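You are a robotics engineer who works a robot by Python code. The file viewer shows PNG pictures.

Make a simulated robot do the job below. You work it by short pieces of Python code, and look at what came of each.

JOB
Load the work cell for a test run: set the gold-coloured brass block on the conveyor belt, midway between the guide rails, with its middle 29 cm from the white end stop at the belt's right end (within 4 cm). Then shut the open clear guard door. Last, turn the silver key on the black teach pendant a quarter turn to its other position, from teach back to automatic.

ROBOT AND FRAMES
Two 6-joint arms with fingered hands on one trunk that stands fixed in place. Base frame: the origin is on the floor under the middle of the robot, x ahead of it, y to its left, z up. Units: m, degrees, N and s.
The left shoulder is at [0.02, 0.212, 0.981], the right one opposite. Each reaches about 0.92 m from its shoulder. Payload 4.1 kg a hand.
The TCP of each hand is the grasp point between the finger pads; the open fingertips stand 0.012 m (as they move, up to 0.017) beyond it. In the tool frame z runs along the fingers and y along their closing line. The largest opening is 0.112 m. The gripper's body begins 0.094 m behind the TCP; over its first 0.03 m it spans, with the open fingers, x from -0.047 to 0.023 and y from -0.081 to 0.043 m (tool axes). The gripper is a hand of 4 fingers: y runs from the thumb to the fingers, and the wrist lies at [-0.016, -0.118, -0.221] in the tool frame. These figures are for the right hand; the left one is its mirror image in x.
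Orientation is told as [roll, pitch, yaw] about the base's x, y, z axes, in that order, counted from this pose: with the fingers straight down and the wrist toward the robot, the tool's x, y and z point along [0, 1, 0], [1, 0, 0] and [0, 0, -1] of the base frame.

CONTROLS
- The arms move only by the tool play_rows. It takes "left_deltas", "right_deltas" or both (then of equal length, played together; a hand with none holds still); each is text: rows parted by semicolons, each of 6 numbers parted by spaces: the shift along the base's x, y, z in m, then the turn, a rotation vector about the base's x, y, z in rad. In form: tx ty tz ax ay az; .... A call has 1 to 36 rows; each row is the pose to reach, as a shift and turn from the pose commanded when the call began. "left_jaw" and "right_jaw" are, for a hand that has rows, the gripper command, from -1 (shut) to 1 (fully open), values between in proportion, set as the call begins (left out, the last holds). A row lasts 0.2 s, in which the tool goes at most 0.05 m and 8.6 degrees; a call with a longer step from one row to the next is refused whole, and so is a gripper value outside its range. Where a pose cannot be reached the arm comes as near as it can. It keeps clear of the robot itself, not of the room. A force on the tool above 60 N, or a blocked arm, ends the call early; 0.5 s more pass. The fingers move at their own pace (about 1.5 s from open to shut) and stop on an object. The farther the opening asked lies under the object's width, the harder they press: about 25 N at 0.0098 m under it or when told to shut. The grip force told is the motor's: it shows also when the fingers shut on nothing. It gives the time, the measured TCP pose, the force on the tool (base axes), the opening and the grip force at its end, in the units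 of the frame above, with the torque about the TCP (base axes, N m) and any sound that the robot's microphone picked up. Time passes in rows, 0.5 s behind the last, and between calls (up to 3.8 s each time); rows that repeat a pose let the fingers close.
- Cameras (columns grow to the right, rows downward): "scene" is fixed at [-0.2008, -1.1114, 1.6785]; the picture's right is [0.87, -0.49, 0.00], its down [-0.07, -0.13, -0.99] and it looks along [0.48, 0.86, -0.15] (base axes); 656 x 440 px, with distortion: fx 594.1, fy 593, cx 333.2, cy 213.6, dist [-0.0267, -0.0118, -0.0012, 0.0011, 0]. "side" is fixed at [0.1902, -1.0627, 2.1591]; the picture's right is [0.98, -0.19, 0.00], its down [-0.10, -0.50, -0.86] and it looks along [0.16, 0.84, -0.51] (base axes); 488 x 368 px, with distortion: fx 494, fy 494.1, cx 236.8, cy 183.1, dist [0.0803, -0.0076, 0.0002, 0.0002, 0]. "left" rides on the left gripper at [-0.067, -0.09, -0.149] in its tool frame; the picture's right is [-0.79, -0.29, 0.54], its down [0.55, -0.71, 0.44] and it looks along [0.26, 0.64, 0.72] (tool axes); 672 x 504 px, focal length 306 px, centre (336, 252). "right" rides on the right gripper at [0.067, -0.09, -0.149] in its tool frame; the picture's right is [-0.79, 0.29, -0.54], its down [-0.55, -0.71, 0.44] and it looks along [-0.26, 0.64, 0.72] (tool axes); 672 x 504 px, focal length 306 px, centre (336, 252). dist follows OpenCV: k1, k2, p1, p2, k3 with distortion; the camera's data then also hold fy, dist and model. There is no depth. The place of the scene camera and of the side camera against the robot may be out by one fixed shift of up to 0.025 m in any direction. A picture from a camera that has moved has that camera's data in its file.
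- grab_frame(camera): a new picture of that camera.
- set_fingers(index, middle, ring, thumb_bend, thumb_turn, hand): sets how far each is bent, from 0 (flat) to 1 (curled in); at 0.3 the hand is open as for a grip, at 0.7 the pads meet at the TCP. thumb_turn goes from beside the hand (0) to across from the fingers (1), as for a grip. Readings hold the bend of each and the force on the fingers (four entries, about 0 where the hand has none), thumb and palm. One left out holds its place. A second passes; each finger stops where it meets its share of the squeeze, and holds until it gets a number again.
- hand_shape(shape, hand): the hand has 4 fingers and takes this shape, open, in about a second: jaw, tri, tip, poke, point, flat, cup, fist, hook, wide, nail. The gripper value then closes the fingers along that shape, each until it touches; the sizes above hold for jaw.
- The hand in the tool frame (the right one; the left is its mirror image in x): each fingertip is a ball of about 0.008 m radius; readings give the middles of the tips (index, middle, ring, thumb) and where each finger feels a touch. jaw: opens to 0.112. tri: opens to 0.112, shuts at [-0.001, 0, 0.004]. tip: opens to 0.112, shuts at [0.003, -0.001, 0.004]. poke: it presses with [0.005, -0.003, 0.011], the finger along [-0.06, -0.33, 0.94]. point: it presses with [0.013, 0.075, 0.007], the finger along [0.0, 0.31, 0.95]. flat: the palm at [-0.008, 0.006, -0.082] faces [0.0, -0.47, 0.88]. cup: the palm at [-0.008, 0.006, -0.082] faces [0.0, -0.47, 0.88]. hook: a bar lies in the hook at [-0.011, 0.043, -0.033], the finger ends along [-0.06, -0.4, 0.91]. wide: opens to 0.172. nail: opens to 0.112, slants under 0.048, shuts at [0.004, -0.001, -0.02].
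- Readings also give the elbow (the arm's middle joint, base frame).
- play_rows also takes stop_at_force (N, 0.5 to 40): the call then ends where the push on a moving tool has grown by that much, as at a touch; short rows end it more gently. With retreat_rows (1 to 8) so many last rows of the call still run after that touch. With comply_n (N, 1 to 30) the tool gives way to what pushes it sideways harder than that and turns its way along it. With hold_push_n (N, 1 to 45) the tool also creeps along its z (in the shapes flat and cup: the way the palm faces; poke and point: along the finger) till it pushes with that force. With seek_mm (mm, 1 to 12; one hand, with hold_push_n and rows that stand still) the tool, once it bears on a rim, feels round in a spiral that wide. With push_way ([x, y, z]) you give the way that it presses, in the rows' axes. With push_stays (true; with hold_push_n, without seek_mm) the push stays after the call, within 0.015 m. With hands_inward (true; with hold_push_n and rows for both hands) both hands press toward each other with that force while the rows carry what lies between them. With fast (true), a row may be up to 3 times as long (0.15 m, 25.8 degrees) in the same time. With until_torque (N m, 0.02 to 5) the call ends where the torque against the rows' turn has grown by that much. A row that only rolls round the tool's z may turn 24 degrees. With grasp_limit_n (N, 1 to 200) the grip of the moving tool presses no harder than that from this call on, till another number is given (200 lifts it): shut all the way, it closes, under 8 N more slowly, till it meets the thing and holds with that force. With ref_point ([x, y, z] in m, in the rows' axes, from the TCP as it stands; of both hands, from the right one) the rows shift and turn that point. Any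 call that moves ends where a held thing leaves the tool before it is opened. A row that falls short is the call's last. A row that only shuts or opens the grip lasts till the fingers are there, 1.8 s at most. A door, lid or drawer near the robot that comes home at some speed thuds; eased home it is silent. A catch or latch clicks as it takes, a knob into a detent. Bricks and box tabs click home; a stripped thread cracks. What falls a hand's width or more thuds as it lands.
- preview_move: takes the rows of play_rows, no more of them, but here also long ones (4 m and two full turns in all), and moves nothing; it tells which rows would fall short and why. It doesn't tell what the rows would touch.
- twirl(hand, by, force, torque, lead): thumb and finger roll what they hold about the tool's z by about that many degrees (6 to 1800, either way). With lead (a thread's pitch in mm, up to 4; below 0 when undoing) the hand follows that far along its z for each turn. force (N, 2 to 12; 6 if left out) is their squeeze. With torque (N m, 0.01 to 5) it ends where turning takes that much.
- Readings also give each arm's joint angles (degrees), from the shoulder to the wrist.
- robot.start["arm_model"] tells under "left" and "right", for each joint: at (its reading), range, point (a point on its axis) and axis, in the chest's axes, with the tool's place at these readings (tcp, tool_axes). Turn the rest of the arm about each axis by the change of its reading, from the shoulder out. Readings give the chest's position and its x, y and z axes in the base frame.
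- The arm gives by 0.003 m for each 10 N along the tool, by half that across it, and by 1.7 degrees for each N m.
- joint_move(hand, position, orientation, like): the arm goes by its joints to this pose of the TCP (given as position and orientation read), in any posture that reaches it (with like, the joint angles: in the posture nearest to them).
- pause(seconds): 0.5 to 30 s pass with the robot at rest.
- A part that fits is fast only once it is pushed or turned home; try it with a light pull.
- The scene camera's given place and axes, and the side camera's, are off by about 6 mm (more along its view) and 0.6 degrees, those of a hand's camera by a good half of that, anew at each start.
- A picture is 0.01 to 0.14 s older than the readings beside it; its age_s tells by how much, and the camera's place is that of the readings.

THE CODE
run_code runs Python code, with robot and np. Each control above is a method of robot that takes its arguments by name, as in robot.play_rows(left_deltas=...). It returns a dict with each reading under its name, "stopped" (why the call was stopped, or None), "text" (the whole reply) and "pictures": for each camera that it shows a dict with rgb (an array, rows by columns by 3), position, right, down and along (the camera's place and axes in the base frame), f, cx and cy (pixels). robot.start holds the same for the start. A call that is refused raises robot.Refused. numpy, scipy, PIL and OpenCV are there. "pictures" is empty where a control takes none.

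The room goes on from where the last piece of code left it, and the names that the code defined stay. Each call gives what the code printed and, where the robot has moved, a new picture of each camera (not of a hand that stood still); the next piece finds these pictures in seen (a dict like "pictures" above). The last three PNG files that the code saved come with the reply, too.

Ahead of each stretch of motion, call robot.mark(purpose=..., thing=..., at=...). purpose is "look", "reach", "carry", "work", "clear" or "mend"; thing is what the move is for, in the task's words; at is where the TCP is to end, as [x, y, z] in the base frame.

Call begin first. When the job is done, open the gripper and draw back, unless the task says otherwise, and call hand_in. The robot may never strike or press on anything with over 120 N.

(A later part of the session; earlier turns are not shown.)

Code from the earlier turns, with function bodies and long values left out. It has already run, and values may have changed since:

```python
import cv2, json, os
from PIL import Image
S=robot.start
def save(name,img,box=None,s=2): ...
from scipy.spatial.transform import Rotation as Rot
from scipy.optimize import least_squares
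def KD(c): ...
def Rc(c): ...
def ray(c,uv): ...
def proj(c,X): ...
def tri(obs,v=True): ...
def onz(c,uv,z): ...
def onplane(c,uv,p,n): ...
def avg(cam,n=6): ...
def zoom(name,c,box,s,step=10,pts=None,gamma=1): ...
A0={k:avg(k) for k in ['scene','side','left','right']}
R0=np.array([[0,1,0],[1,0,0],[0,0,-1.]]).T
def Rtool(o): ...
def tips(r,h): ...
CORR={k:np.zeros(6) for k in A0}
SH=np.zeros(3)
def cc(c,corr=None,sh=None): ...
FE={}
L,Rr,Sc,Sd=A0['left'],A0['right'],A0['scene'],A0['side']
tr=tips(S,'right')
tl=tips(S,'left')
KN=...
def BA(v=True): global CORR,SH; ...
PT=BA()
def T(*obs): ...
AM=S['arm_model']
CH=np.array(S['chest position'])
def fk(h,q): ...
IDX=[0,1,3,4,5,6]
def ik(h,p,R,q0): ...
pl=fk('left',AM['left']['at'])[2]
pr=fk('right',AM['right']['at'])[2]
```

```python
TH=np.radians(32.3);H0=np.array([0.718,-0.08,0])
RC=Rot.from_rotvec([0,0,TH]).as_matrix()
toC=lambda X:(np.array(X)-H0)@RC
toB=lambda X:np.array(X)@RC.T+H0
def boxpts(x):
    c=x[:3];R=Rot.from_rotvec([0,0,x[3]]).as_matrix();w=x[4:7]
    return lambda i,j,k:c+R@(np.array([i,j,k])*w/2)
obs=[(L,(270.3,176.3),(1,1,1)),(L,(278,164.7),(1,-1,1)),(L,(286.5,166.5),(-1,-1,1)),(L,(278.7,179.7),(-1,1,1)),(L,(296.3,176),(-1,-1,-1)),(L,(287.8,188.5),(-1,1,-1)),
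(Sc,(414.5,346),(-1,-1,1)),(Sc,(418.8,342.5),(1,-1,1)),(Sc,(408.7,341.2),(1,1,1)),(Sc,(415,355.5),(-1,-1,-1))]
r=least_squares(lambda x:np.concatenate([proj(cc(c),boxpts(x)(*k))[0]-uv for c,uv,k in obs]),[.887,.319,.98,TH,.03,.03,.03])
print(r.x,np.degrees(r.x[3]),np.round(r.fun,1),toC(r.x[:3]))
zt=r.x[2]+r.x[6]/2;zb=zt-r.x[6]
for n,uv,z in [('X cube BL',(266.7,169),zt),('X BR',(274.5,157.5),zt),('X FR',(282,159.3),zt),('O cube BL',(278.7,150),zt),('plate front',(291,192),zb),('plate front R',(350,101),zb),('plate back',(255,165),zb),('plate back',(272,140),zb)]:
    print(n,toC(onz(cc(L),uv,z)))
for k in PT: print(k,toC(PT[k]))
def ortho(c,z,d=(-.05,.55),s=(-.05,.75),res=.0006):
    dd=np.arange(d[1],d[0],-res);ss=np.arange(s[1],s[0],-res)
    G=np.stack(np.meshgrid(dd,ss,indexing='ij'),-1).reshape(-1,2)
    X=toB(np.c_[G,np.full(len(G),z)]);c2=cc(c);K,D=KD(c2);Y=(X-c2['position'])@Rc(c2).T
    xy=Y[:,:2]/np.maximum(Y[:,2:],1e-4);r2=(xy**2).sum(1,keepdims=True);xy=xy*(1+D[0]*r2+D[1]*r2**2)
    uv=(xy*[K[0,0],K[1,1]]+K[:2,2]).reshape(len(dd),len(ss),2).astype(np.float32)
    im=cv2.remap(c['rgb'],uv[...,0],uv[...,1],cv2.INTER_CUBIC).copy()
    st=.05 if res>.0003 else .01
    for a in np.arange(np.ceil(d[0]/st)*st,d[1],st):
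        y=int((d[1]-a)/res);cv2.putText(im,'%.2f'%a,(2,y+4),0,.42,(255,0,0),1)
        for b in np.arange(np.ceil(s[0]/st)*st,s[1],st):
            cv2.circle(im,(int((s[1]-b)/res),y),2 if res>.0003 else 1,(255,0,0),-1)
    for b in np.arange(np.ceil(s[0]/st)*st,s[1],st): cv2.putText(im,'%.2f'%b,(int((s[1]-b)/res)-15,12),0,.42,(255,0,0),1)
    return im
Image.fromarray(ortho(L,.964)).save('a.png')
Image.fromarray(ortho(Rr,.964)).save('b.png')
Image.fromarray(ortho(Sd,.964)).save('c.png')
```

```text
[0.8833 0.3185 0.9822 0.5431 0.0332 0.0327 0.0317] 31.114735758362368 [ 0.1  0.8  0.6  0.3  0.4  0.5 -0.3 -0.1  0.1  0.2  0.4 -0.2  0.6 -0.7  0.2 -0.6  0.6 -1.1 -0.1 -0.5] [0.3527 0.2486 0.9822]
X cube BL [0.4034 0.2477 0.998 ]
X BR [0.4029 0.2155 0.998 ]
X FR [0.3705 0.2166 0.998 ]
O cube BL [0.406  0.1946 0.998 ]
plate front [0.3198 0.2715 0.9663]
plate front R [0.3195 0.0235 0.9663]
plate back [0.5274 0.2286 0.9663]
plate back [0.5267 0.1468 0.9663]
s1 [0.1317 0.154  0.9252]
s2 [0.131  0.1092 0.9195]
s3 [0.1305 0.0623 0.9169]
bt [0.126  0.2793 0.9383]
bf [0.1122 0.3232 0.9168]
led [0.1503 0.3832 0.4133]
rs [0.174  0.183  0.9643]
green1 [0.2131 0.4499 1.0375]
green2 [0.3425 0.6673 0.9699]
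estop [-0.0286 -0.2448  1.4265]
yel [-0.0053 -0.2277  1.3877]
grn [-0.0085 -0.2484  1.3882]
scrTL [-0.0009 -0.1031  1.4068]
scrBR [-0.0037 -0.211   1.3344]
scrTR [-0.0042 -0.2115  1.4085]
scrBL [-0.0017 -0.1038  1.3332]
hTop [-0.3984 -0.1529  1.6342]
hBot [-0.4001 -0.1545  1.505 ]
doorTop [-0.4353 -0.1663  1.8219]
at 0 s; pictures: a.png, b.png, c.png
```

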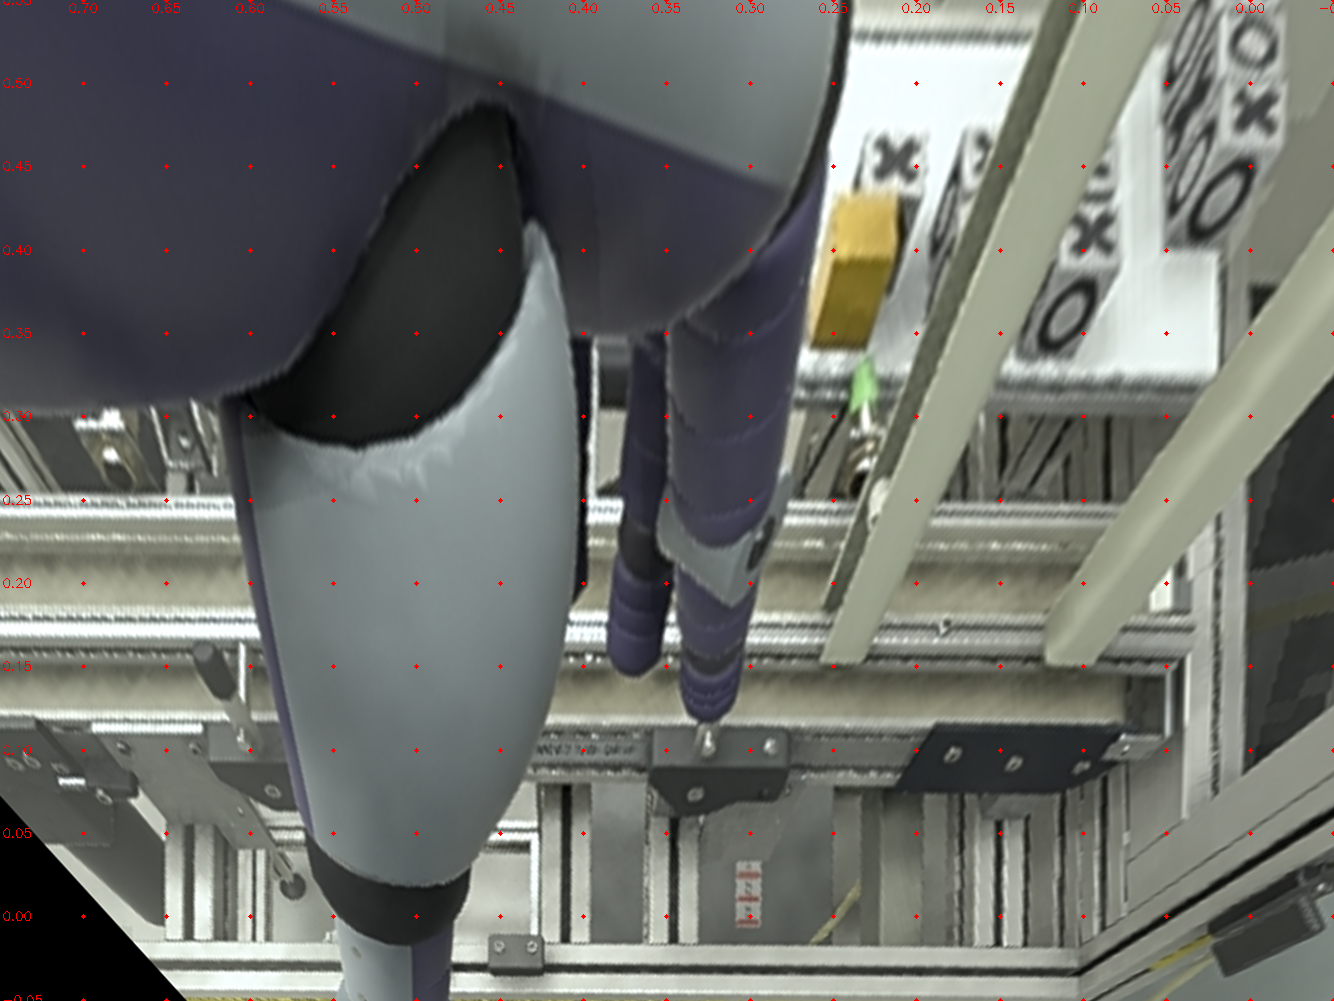

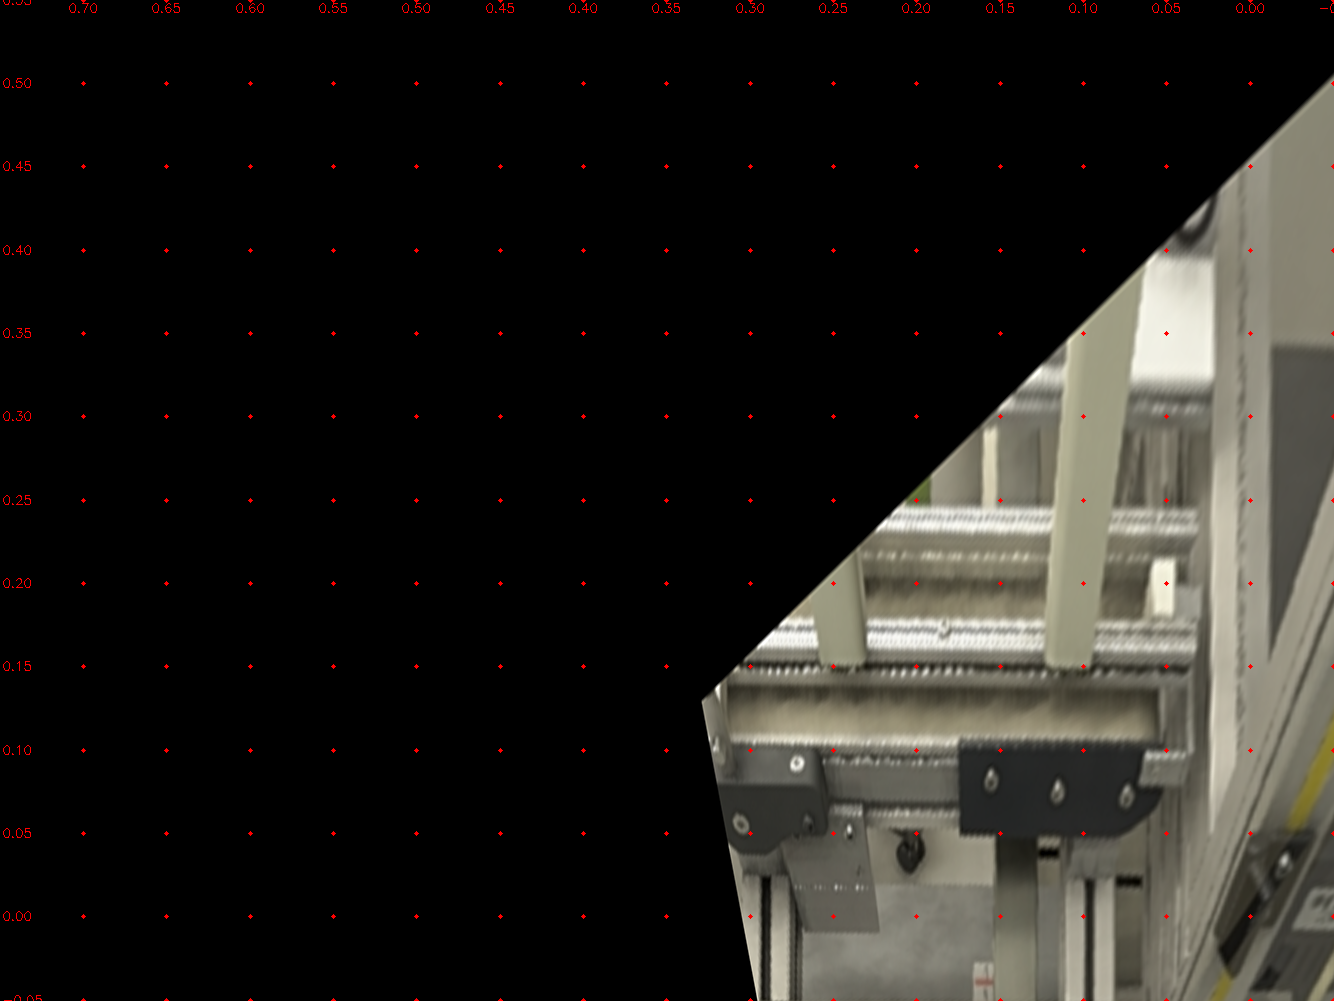

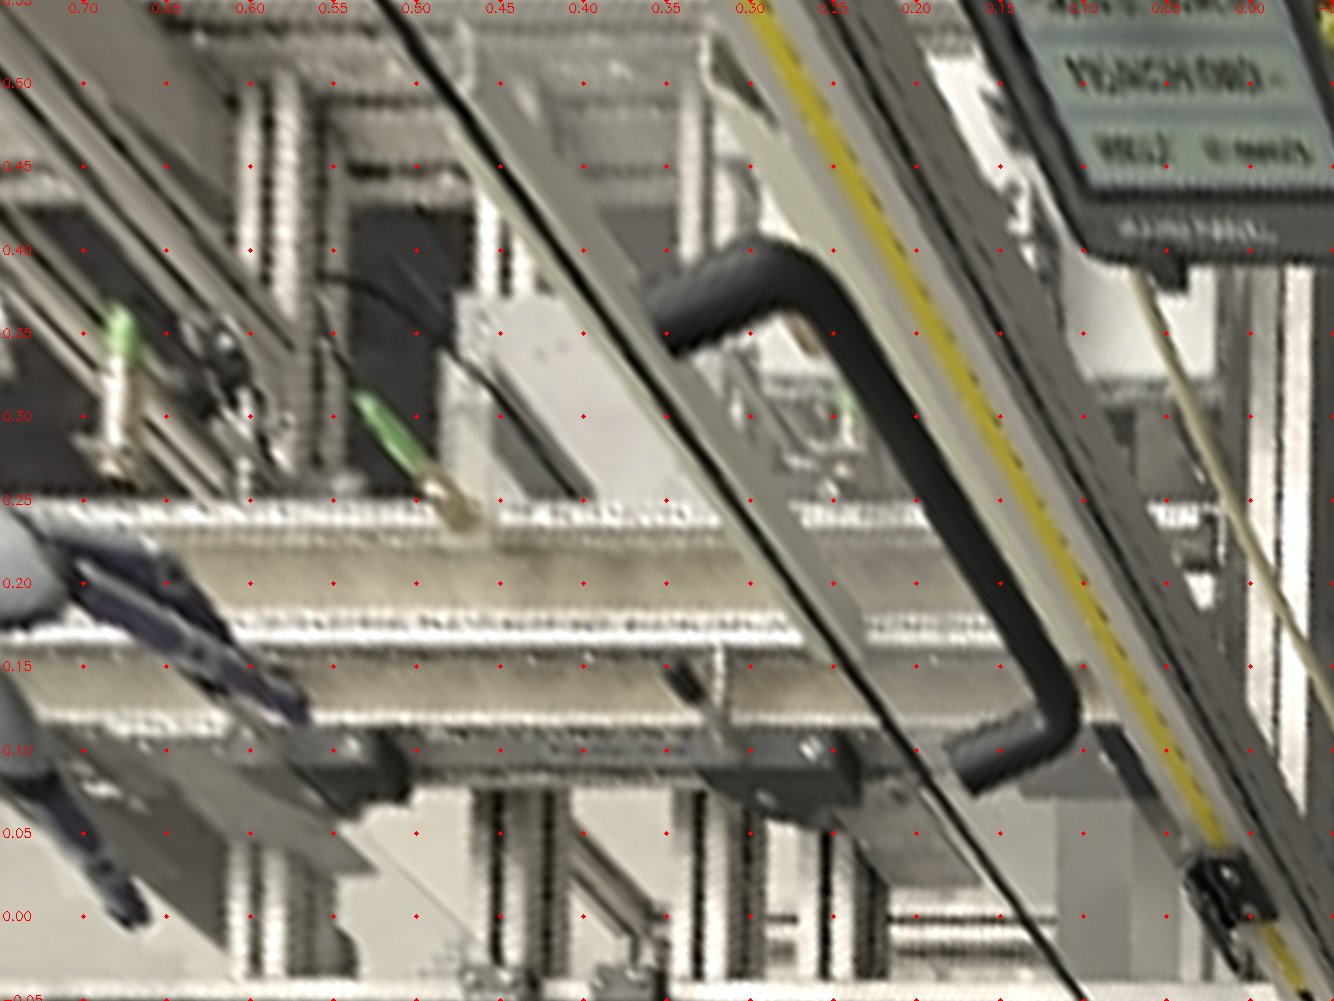

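```python
def rect(c,O,U,V,ur,vr,res=.0005,st=.02):
    uu=np.arange(ur[0],ur[1],res);vv=np.arange(vr[0],vr[1],res)
    G=np.stack(np.meshgrid(uu,vv),-1).reshape(-1,2)
    X=np.array(O)+G[:,:1]*np.array(U)+G[:,1:]*np.array(V);c2=cc(c);K,D=KD(c2);Y=(X-c2['position'])@Rc(c2).T
    xy=Y[:,:2]/np.maximum(Y[:,2:],1e-4);r2=(xy**2).sum(1,keepdims=True)
    xy=xy*(1+D[0]*r2+D[1]*r2**2)+np.c_[2*D[2]*xy[:,0]*xy[:,1]+D[3]*(r2[:,0]+2*xy[:,0]**2),D[2]*(r2[:,0]+2*xy[:,1]**2)+2*D[3]*xy[:,0]*xy[:,1]]
    uv=(xy*[K[0,0],K[1,1]]+K[:2,2]).reshape(len(vv),len(uu),2).astype(np.float32)
    im=cv2.remap(c['rgb'],uv[...,0],uv[...,1],cv2.INTER_CUBIC).copy()
    for a in np.arange(np.ceil(vr[0]/st)*st,vr[1],st):
        y=int((a-vr[0])/res);cv2.putText(im,'%.3g'%round(a,4),(2,y+4),0,.38,(255,0,0),1)
        for b in np.arange(np.ceil(ur[0]/st)*st,ur[1],st): cv2.circle(im,(int((b-ur[0])/res),y),1,(255,0,0),-1)
    for b in np.arange(np.ceil(ur[0]/st)*st,ur[1],st): cv2.putText(im,'%.3g'%round(b,4),(int((b-ur[0])/res)-15,12),0,.36,(255,0,0),1)
    return im
Rt=Rtool(S['right_orientation']);p=np.array(S['right_position'])
Image.fromarray(rect(Sc,p+Rt[:,0]*-.016,Rt[:,1],Rt[:,2],(-.24,.12),(-.32,.04),.00035)).save('a.png')
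Rt=Rtool(S['left_orientation']);p=np.array(S['left_position'])
Image.fromarray(rect(Sd,p,Rt[:,1],Rt[:,2],(-.24,.12),(-.32,.04),.00035)).save('b.png')
# front plane of the cell from the side camera
Image.fromarray(rect(Sd,toB([0,0,0]),-RC[:,1],[0,0,-1],(-1.05,.35),(-1.9,-.75),.001,.1)).save('c.png')
```

```text
at 0 s; pictures: a.png, b.png, c.png
```

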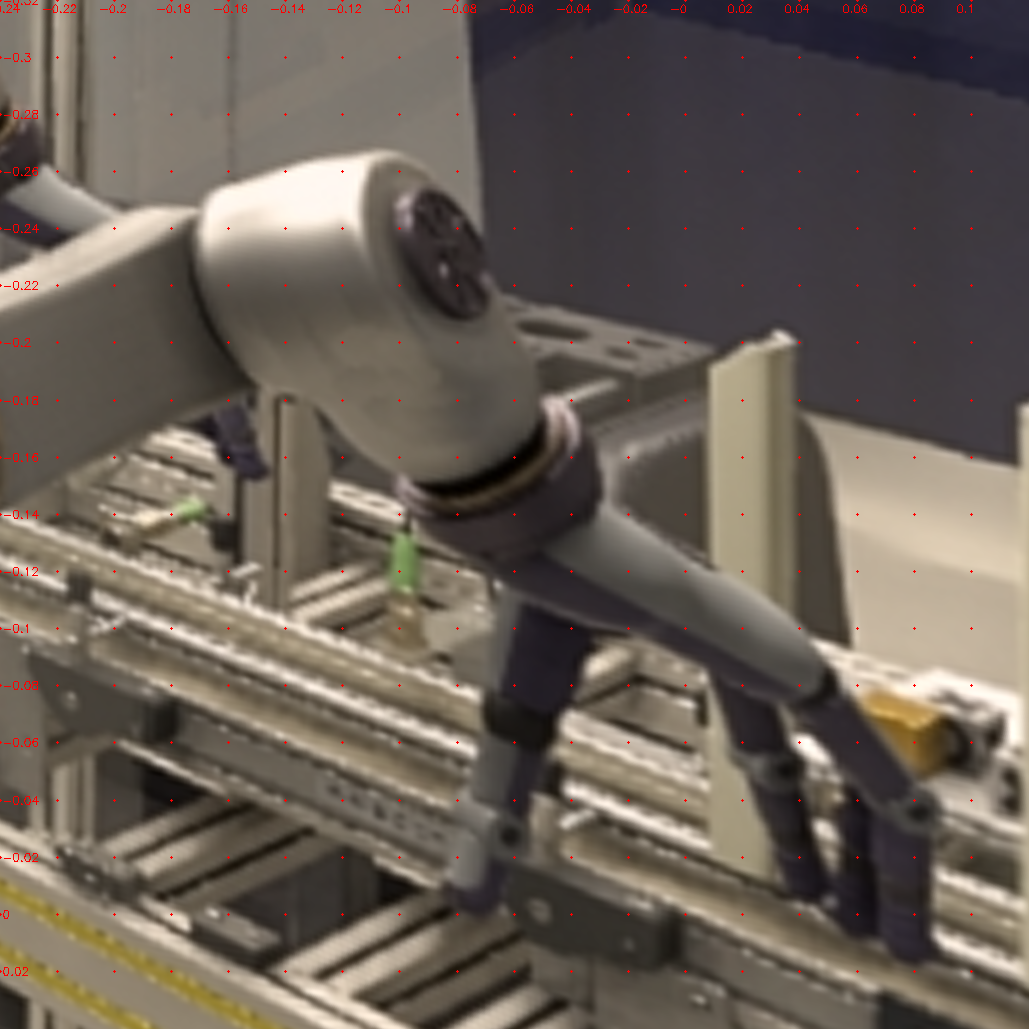

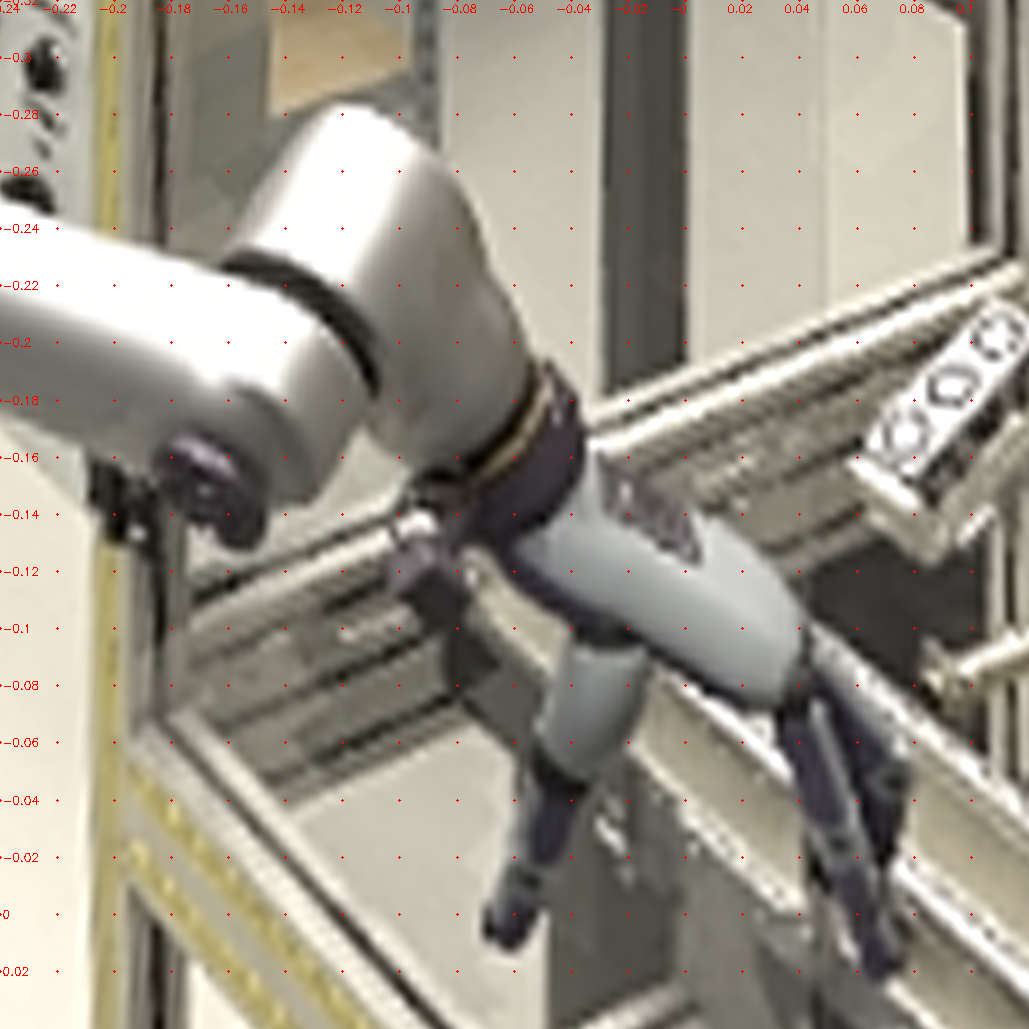

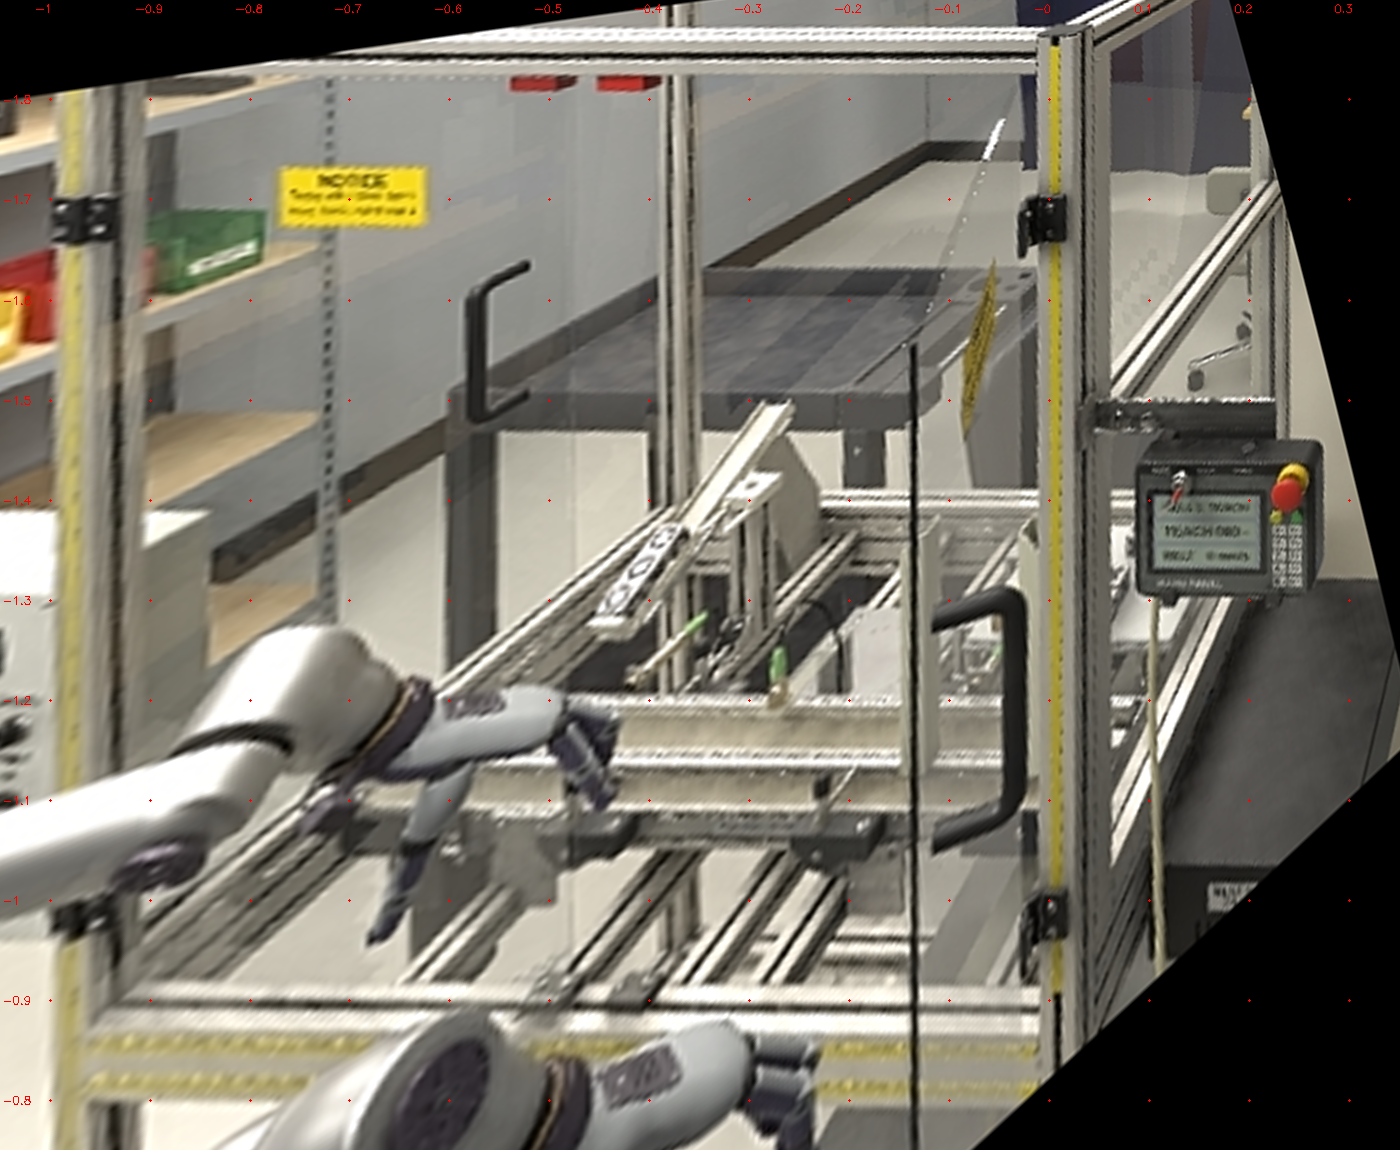

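```python
def seg(a,b,r0,r1=None,n=None):
    a=np.array(a,float);b=np.array(b,float);r1=r0 if r1 is None else r1
    n=n or max(2,int(np.ceil(np.linalg.norm(b-a)/(0.6*min(r0,r1))))+1)
    t=np.linspace(0,1,n)[:,None];return np.c_[a+(b-a)*t,r0+(r1-r0)*t]
def hand_sph(h,w=0.112,nf=3):
    # right hand coordinates, mirrored for the left
    yt=w/2+.008;out=[];lab=[]
    def add(s,l): out.append(s);lab.extend([l]*len(s))
    k=(0.112-w)/0.112
    for i,(xk,xo,xs) in enumerate([(.013,.012,.007),(-.011,-.011,-.011),(-.035,-.034,-.029)]):
        K=np.array([xk,.036,-.078])
        if i<nf:
            tip=np.array([xo+(xs-xo)*k,yt,.004]);pip=np.array([xk*.5+tip[0]*.5,.068-.03*k,-.036+.006*k])
        else:
            pip=np.array([xk,.03,-.03]);tip=np.array([xk,-.005,-.045])
        add(seg(K,pip,.011,.0105),'finger');add(seg(pip,tip,.0105,.008)[:-2],'finger');add(seg(pip,tip,.0105,.008)[-2:],'tip')
    for x in(-.032,-.012,.008):
        add(seg([x*.8-.003,-.05,-.135],[x,.03,-.09],.019,.016),'palm')
    a=[.008,-.03,-.1];b=np.array([.006,-.045+.012*k,-.058]);c=np.array([.002,-.058+.033*k,-.025]);d=[0,-yt,.002]
    add(seg(a,b,.02,.017),'thumb');add(seg(b,c,.014,.011),'thumb');add(seg(c,d,.011,.008)[:-2],'thumb');add(seg(c,d,.011,.008)[-2:],'tip')
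    add(np.array([[-.016,-.072,-.159,.040]]),'flange')
    add(np.array([[.069,-.095,-.155,.02],[.04,-.085,-.16,.016]]),'cam')
    s=np.concatenate(out)
    if h=='left': s[:,0]*=-1
    return s,lab
def arm_local(h):
    m=AM[h];P=np.array(m['point'])+CH;A=np.array(m['axis']);A[2]=1;A/=np.linalg.norm(A,axis=1)[:,None]
    W=P[5];F=P[4]+A[4]*((W-P[4])@A[4]);o=(W-F)/np.linalg.norm(W-F)
    return [(1,seg(P[1],P[3],.055,.055,7),'upper'),(3,seg(P[3],P[4],.058,.047,3),'elbow'),
      (4,np.r_[seg(P[4],F,.044,.04,9),seg(F,F-o*.012,.04,.036,2)],'fore'),(5,np.r_[seg(F+o*.03,W+o*.012,.044,.044,3),seg(W,P[6],.044,.04,4)],'wrist')]
AL={h:arm_local(h) for h in('left','right')}
def spheres(h,q,HS):
    p,R,_,_,fr=fk(h,q);out=[];lab=[]
    for j,s,l in AL[h]:
        Rj,tj=fr[j];out.append(np.c_[s[:,:3]@Rj.T+tj,s[:,3]]);lab+=[l]*len(s)
    s,l=HS;out.append(np.c_[s[:,:3]@R.T+p,s[:,3]]);lab+=l
    return np.concatenate(out),lab
def draw(c,sp,s=3,box=None,name='a.png'):
    c2=cc(c);im=cv2.resize(c['rgb'],None,fx=s,fy=s,interpolation=cv2.INTER_CUBIC).copy();ov=im.copy()
    uv=proj(c2,sp[:,:3]);z=(sp[:,:3]-c2['position'])@c2['along']
    for (u,v),zz,r in zip(uv,z,sp[:,3]):
        if zz>.03: cv2.circle(ov,(int((u+.5)*s),int((v+.5)*s)),int(r*c['f']/zz*s),(0,255,255),1)
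    im=(im*.4+ov*.6).astype(np.uint8)
    if box: im=im[int(box[1]*s):int(box[3]*s),int(box[0]*s):int(box[2]*s)]
    Image.fromarray(im).save(name)
sp=np.r_[spheres('left',S['left_joint angles'],hand_sph('left'))[0],spheres('right',S['right_joint angles'],hand_sph('right'))[0]]
draw(Sd,sp,5,(50,150,300,368),'a.png');draw(Sc,sp,4,(90,200,440,440),'b.png')
draw(L,spheres('left',S['left_joint angles'],hand_sph('left'))[0][-75:-3],2,None,'c.png')
```

```text
at 0 s; pictures: a.png, b.png, c.png
```

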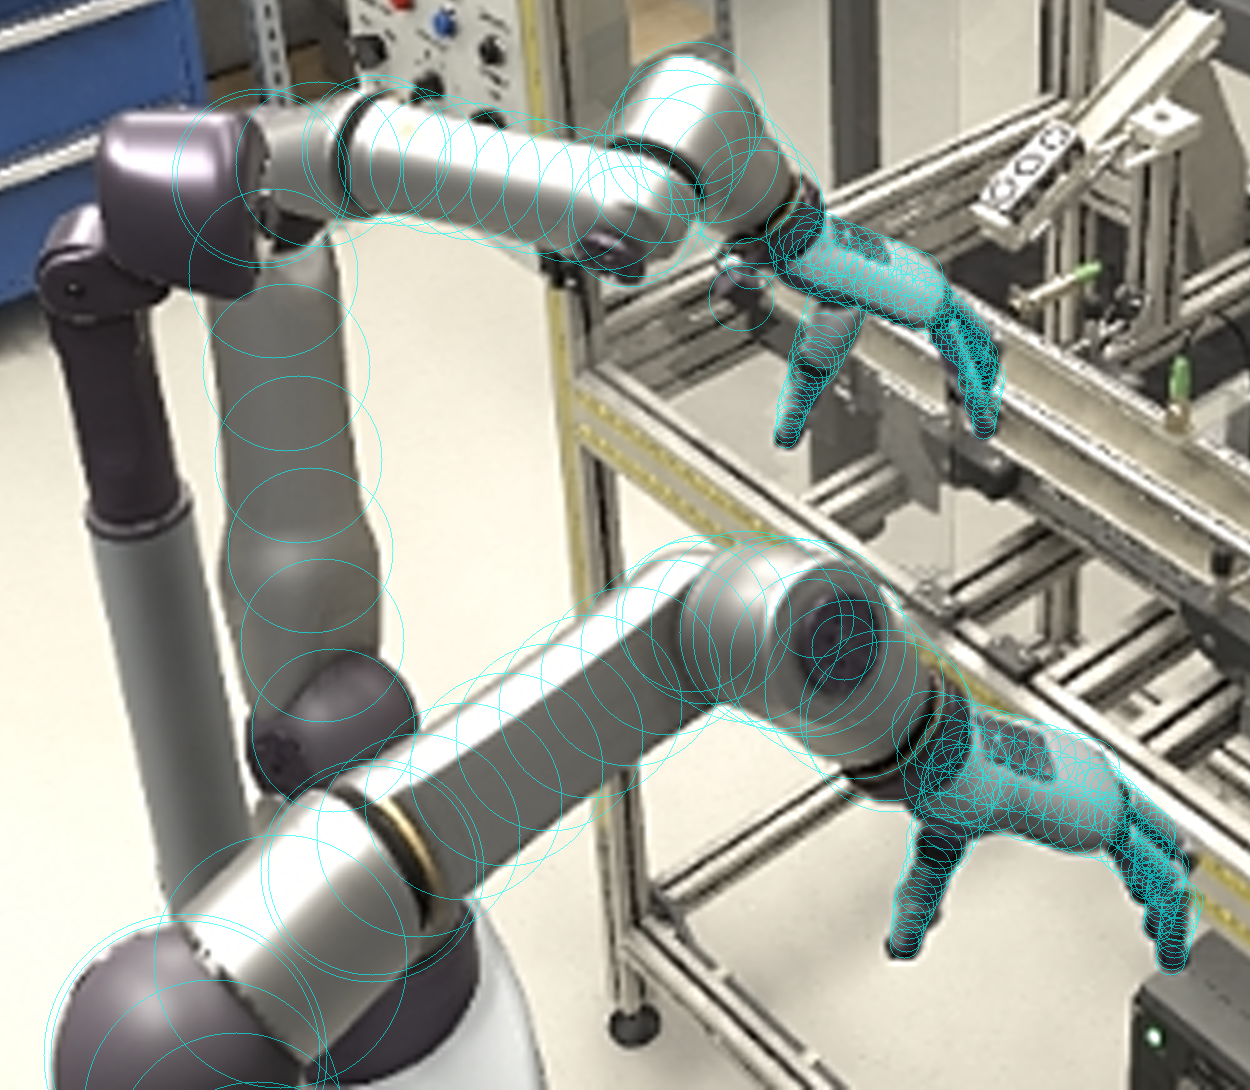

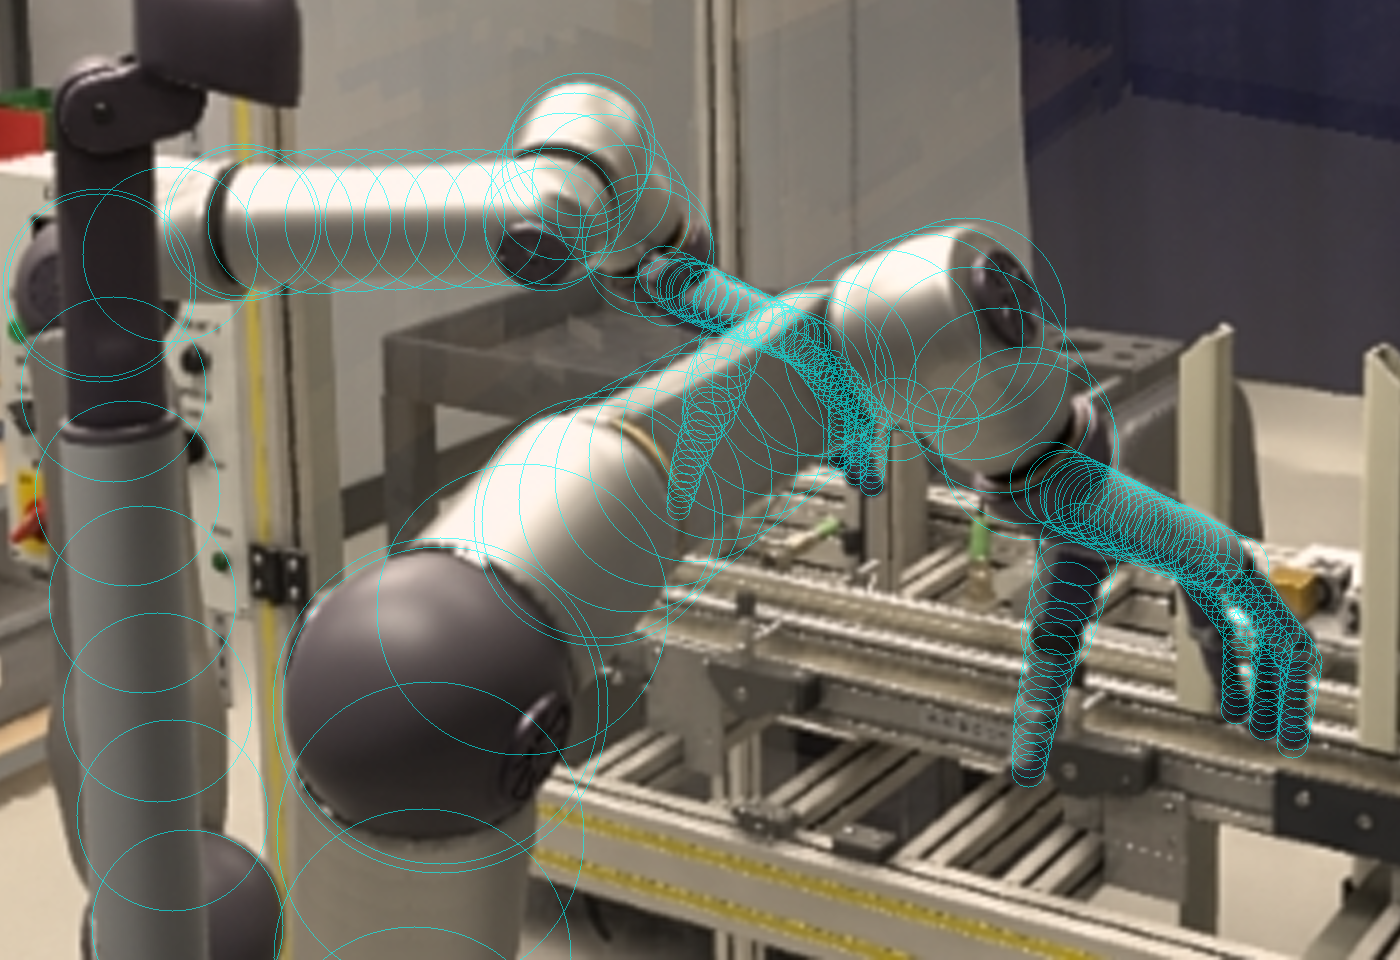

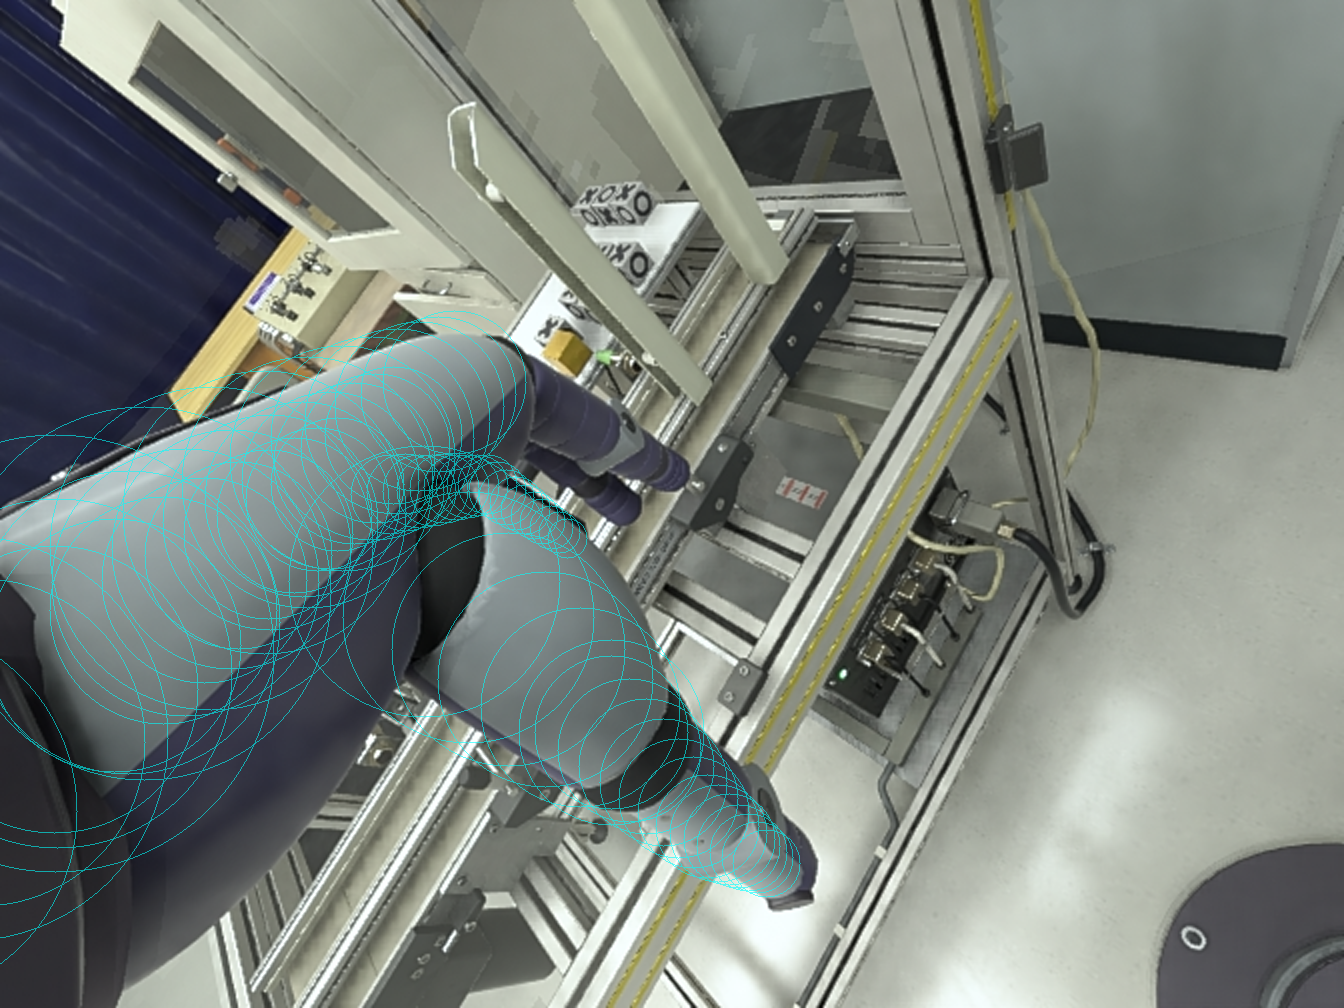

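```python
print('knob2',toC(T((L,(232,387)),(Sc,(276,348)))))
print('sens3 green',toC(T((L,(302,178)),(Sd,(344,255)))))
ENV={'Ldoor':[.003,.014,.485,.98,.87,1.83],'sill':[.008,.06,-.03,1.0,.78,.885],'catch':[.01,.06,.39,.53,.87,.9],
'post1':[.148,.182,.226,.262,.955,1.248],'post2':[.148,.182,.093,.127,.955,1.248],
'conv':[.108,.29,.03,.95,.87,.940],'railF':[.158,.181,.03,.95,.945,.963],'railB':[.23,.25,.03,.95,.945,.963],
'knob':[.112,.136,.31,.332,.94,1.0],'knobrod':[.11,.16,.316,.326,.94,.963],'sensor1':[.2,.228,.436,.464,.975,1.085],'sensarm':[.2,.33,.435,.465,.97,.99],
'sensor3':[.25,.32,.222,.246,.95,.977],'plate':[.318,.53,.02,.30,.94,.9665],'Xcube':[.37,.404,.215,.248,.966,.998],'Ocubes':[.335,.41,.1,.196,.966,.998],
'Rpost':[.008,.1,-.035,.016,0,1.87],'top':[.008,.06,-.03,1.0,1.8,1.87],'pend':[-.006,.05,-.265,-.085,1.30,1.47],'estop':[-.035,0,-.262,-.228,1.41,1.445]}
def boxd(Xc,b):
    lo=np.array(b[0::2]);hi=np.array(b[1::2]);q=np.maximum(lo-Xc,Xc-hi)
    return np.linalg.norm(np.maximum(q,0),axis=1)+np.minimum(q.max(1),0)
HINGE=np.array([0.0,0.014]);DL=.472
ang0=np.degrees(np.arctan2(.4353,-.1663-.014));print('door angle',ang0)
def doorC(a,r,n,z):  # a: opening angle, r along the door from the hinge, n outward from the pane
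    a=np.radians(a);return np.array([HINGE[0]-r*np.sin(a)-n*np.cos(a),HINGE[1]+r*np.cos(a)-n*np.sin(a),z])
def toDoor(Xc,a):
    a=np.radians(a);x=Xc[:,0]-HINGE[0];y=Xc[:,1]-HINGE[1]
    return np.c_[-x*np.sin(a)+y*np.cos(a),-x*np.cos(a)-y*np.sin(a),Xc[:,2]]
def clear(sp,lab,door=None,skip=(),det=False):
    Xc=toC(sp[:,:3]);res={}
    for k,b in ENV.items():
        if k in skip: continue
        d=boxd(Xc,b)-sp[:,3];i=d.argmin();res[k]=(d[i],lab[i])
    Xd=toDoor(Xc,ang0 if door is None else door)
    for k,b in (('Rdoor',[0,DL,-.006,.004,.87,1.83]),('handle',[.425,.445,0,.06,1.495,1.645])):
        if k in skip: continue
        d=boxd(Xd,b)-sp[:,3];i=d.argmin();res[k]=(d[i],lab[i])
    return res
def top(res,n=4): return [(k,round(float(v[0])*1000),v[1]) for k,v in sorted(res.items(),key=lambda kv:kv[1][0])[:n]]
def Rg(t,r,psi):
    # thumb toward +s; t tilt forward, r roll about d, psi yaw; result in base axes
    t=np.radians(t);y=np.array([0,-1.,0]);z=np.array([np.sin(t),0,-np.cos(t)]);M=np.c_[np.cross(y,z),y,z]
    return RC@Rot.from_euler('xz',[r,psi],degrees=True).as_matrix()@M
BLK=np.array([.3527,.2486,.9822])
rng=np.random.default_rng(0)
def iks(h,p,R,n=12):
    out=[];rg=np.array(AM[h]['range'])
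    for i in range(n):
        q,e=ik(h,p,R,rng.uniform(rg[:,0],rg[:,1]) if i else AM[h]['at'])
        if e<5e-4 and not any(np.abs(q-o).max()<3 for o in out): out.append(q)
    return out
HS=hand_sph('left',.05,2)
import time;t0=time.time()
for t,r,psi in [(65,0,0),(70,0,0),(60,-10,0),(60,0,-10),(55,-10,-10),(50,-15,-15),(60,10,-10)]:
    for q in iks('left',toB(BLK+[-.003,0,.006]),Rg(t,r,psi),8):
        print((t,r,psi),np.round(q),top(clear(*spheres('left',q,HS)),5))
print(time.time()-t0)
```

```text
[0.502  0.5065 0.9909] res [ 0.   0.1  0.1 -0. ]
knob2 [0.1308 0.6112 0.9909]
[0.8492 0.2826 0.9715] res [ 0.3  0.1  0.2 -0.6]
sens3 green [0.3047 0.2364 0.9715]
door angle 112.49919516911226
(65, 0, 0) [  3.  59.   0.  53. -72.  -3. -25.] [('Ldoor', -3, 'elbow'), ('Ocubes', 1, 'finger'), ('plate', 4, 'tip'), ('Xcube', 4, 'tip'), ('railF', 8, 'cam')]
(65, 0, 0) [ -1.  63.   0.  34.  -4.  14. -92.] [('Ocubes', 1, 'finger'), ('plate', 4, 'tip'), ('Xcube', 4, 'tip'), ('railF', 8, 'cam'), ('sensor3', 12, 'finger')]
(70, 0, 0) [ -1.  60.   0.  46. -15.   1. -83.] [('railF', -7, 'cam'), ('Ocubes', 1, 'finger'), ('plate', 4, 'tip'), ('Xcube', 5, 'tip'), ('knobrod', 10, 'cam')]
(60, -10, 0) [  6.  59.   0.  53. -79. -10.  -8.] [('Ldoor', -22, 'elbow'), ('Ocubes', 2, 'finger'), ('Xcube', 4, 'tip'), ('railF', 6, 'cam'), ('plate', 7, 'tip')]
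(60, -10, 0) [   1.   65.    0.   25.   17.   21. -102.] [('Ocubes', 2, 'finger'), ('Xcube', 4, 'tip'), ('Ldoor', 6, 'elbow'), ('railF', 6, 'cam'), ('plate', 7, 'tip')]
4.203199625015259
at 0 s; pictures: none, as the robot has not moved
```

```python
def rod(a,th):
    x,y,z=a;K=np.array([[0,-z,y],[z,0,-x],[-y,x,0]]);return np.eye(3)+np.sin(th)*K+(1-np.cos(th))*K@K
MM={}
for h in('left','right'):
    A=np.array(AM[h]['axis']);n=np.linalg.norm(A,axis=1);n[2]=1
    MM[h]=(np.array(AM[h]['point'])+CH,A/n[:,None],np.array(AM[h]['at']),np.array(S[h+'_position']),Rtool(S[h+'_orientation']),np.array(AM[h]['range']))
def fk(h,q):
    P,A,at,p0,Rt0,_=MM[h];R=np.eye(3);t=np.zeros(3);pts=[];axs=[];fr=[]
    for i in range(7):
        pts.append(R@P[i]+t);axs.append(R@A[i])
        if i!=2:
            Ri=rod(A[i],np.radians(q[i]-at[i]));t=t+R@(P[i]-Ri@P[i]);R=R@Ri
        fr.append((R,t))
    return R@p0+t,R@Rt0,np.array(pts),np.array(axs),fr
def ik(h,p,R,q0,it=60):
    q=np.array(q0,float);rg=MM[h][5]
    for _ in range(it):
        a,b,P,A,_f=fk(h,q);e=np.r_[p-a,.2*cv2.Rodrigues(R@b.T)[0].ravel()];n=np.linalg.norm(e)
        if n<2e-5: break
        J=np.r_[np.cross(A[IDX],a-P[IDX]).T,.2*A[IDX].T]
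        dq=np.linalg.solve(J.T@J+(1e-6+.05*n*n)*np.eye(6),J.T@e);m=np.abs(dq).max()
        if m>.3: dq*=.3/m
        q[IDX]+=np.degrees(dq);q=np.clip(q,rg[:,0],rg[:,1])
    return q,n
def manip(h,q):
    a,b,P,A,_f=fk(h,q);J=np.r_[np.cross(A[IDX],a-P[IDX]).T,.2*A[IDX].T];return np.linalg.svd(J)[1][-1],np.sign(np.linalg.det(J))
print('start',manip('left',AM['left']['at']))
NEAR=('plate','Xcube')
t0=time.time()
for t in (45,50,55,60,65):
  for r in (-10,0,10,20):
    for psi in (0,8,16):
      R=Rg(t,r,psi);dev=np.degrees(np.arccos(abs(R[:,1]@RC[:,1])))
      for q in iks('left',toB(BLK+[-.003,0,.006]),R,6):
        c=top(clear(*spheres('left',q,HS),skip=NEAR),3)
        if c[0][1]>-4: print((t,r,psi),round(dev),np.round(q),np.round(manip('left',q),3),c)
print(time.time()-t0)
```

```text
start (np.float64(0.07491603020671966), np.float64(-1.0))
(55, -10, 8) 13 [ -1.  66.   0.  27. -10.  18. -70.] [ 0.015 -1.   ] [('Ocubes', -3, 'finger'), ('post1', 13, 'fore'), ('knob', 15, 'cam')]
(60, -10, 0) 10 [   1.   65.    0.   25.   17.   21. -102.] [ 0.027 -1.   ] [('Ocubes', 2, 'finger'), ('Ldoor', 6, 'elbow'), ('railF', 6, 'cam')]
(65, 0, 0) 0 [  3.  59.   0.  53. -72.  -3. -25.] [0.006 1.   ] [('Ldoor', -3, 'elbow'), ('Ocubes', 1, 'finger'), ('railF', 8, 'cam')]
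8.512572288513184
at 0 s; pictures: none, as the robot has not moved
```

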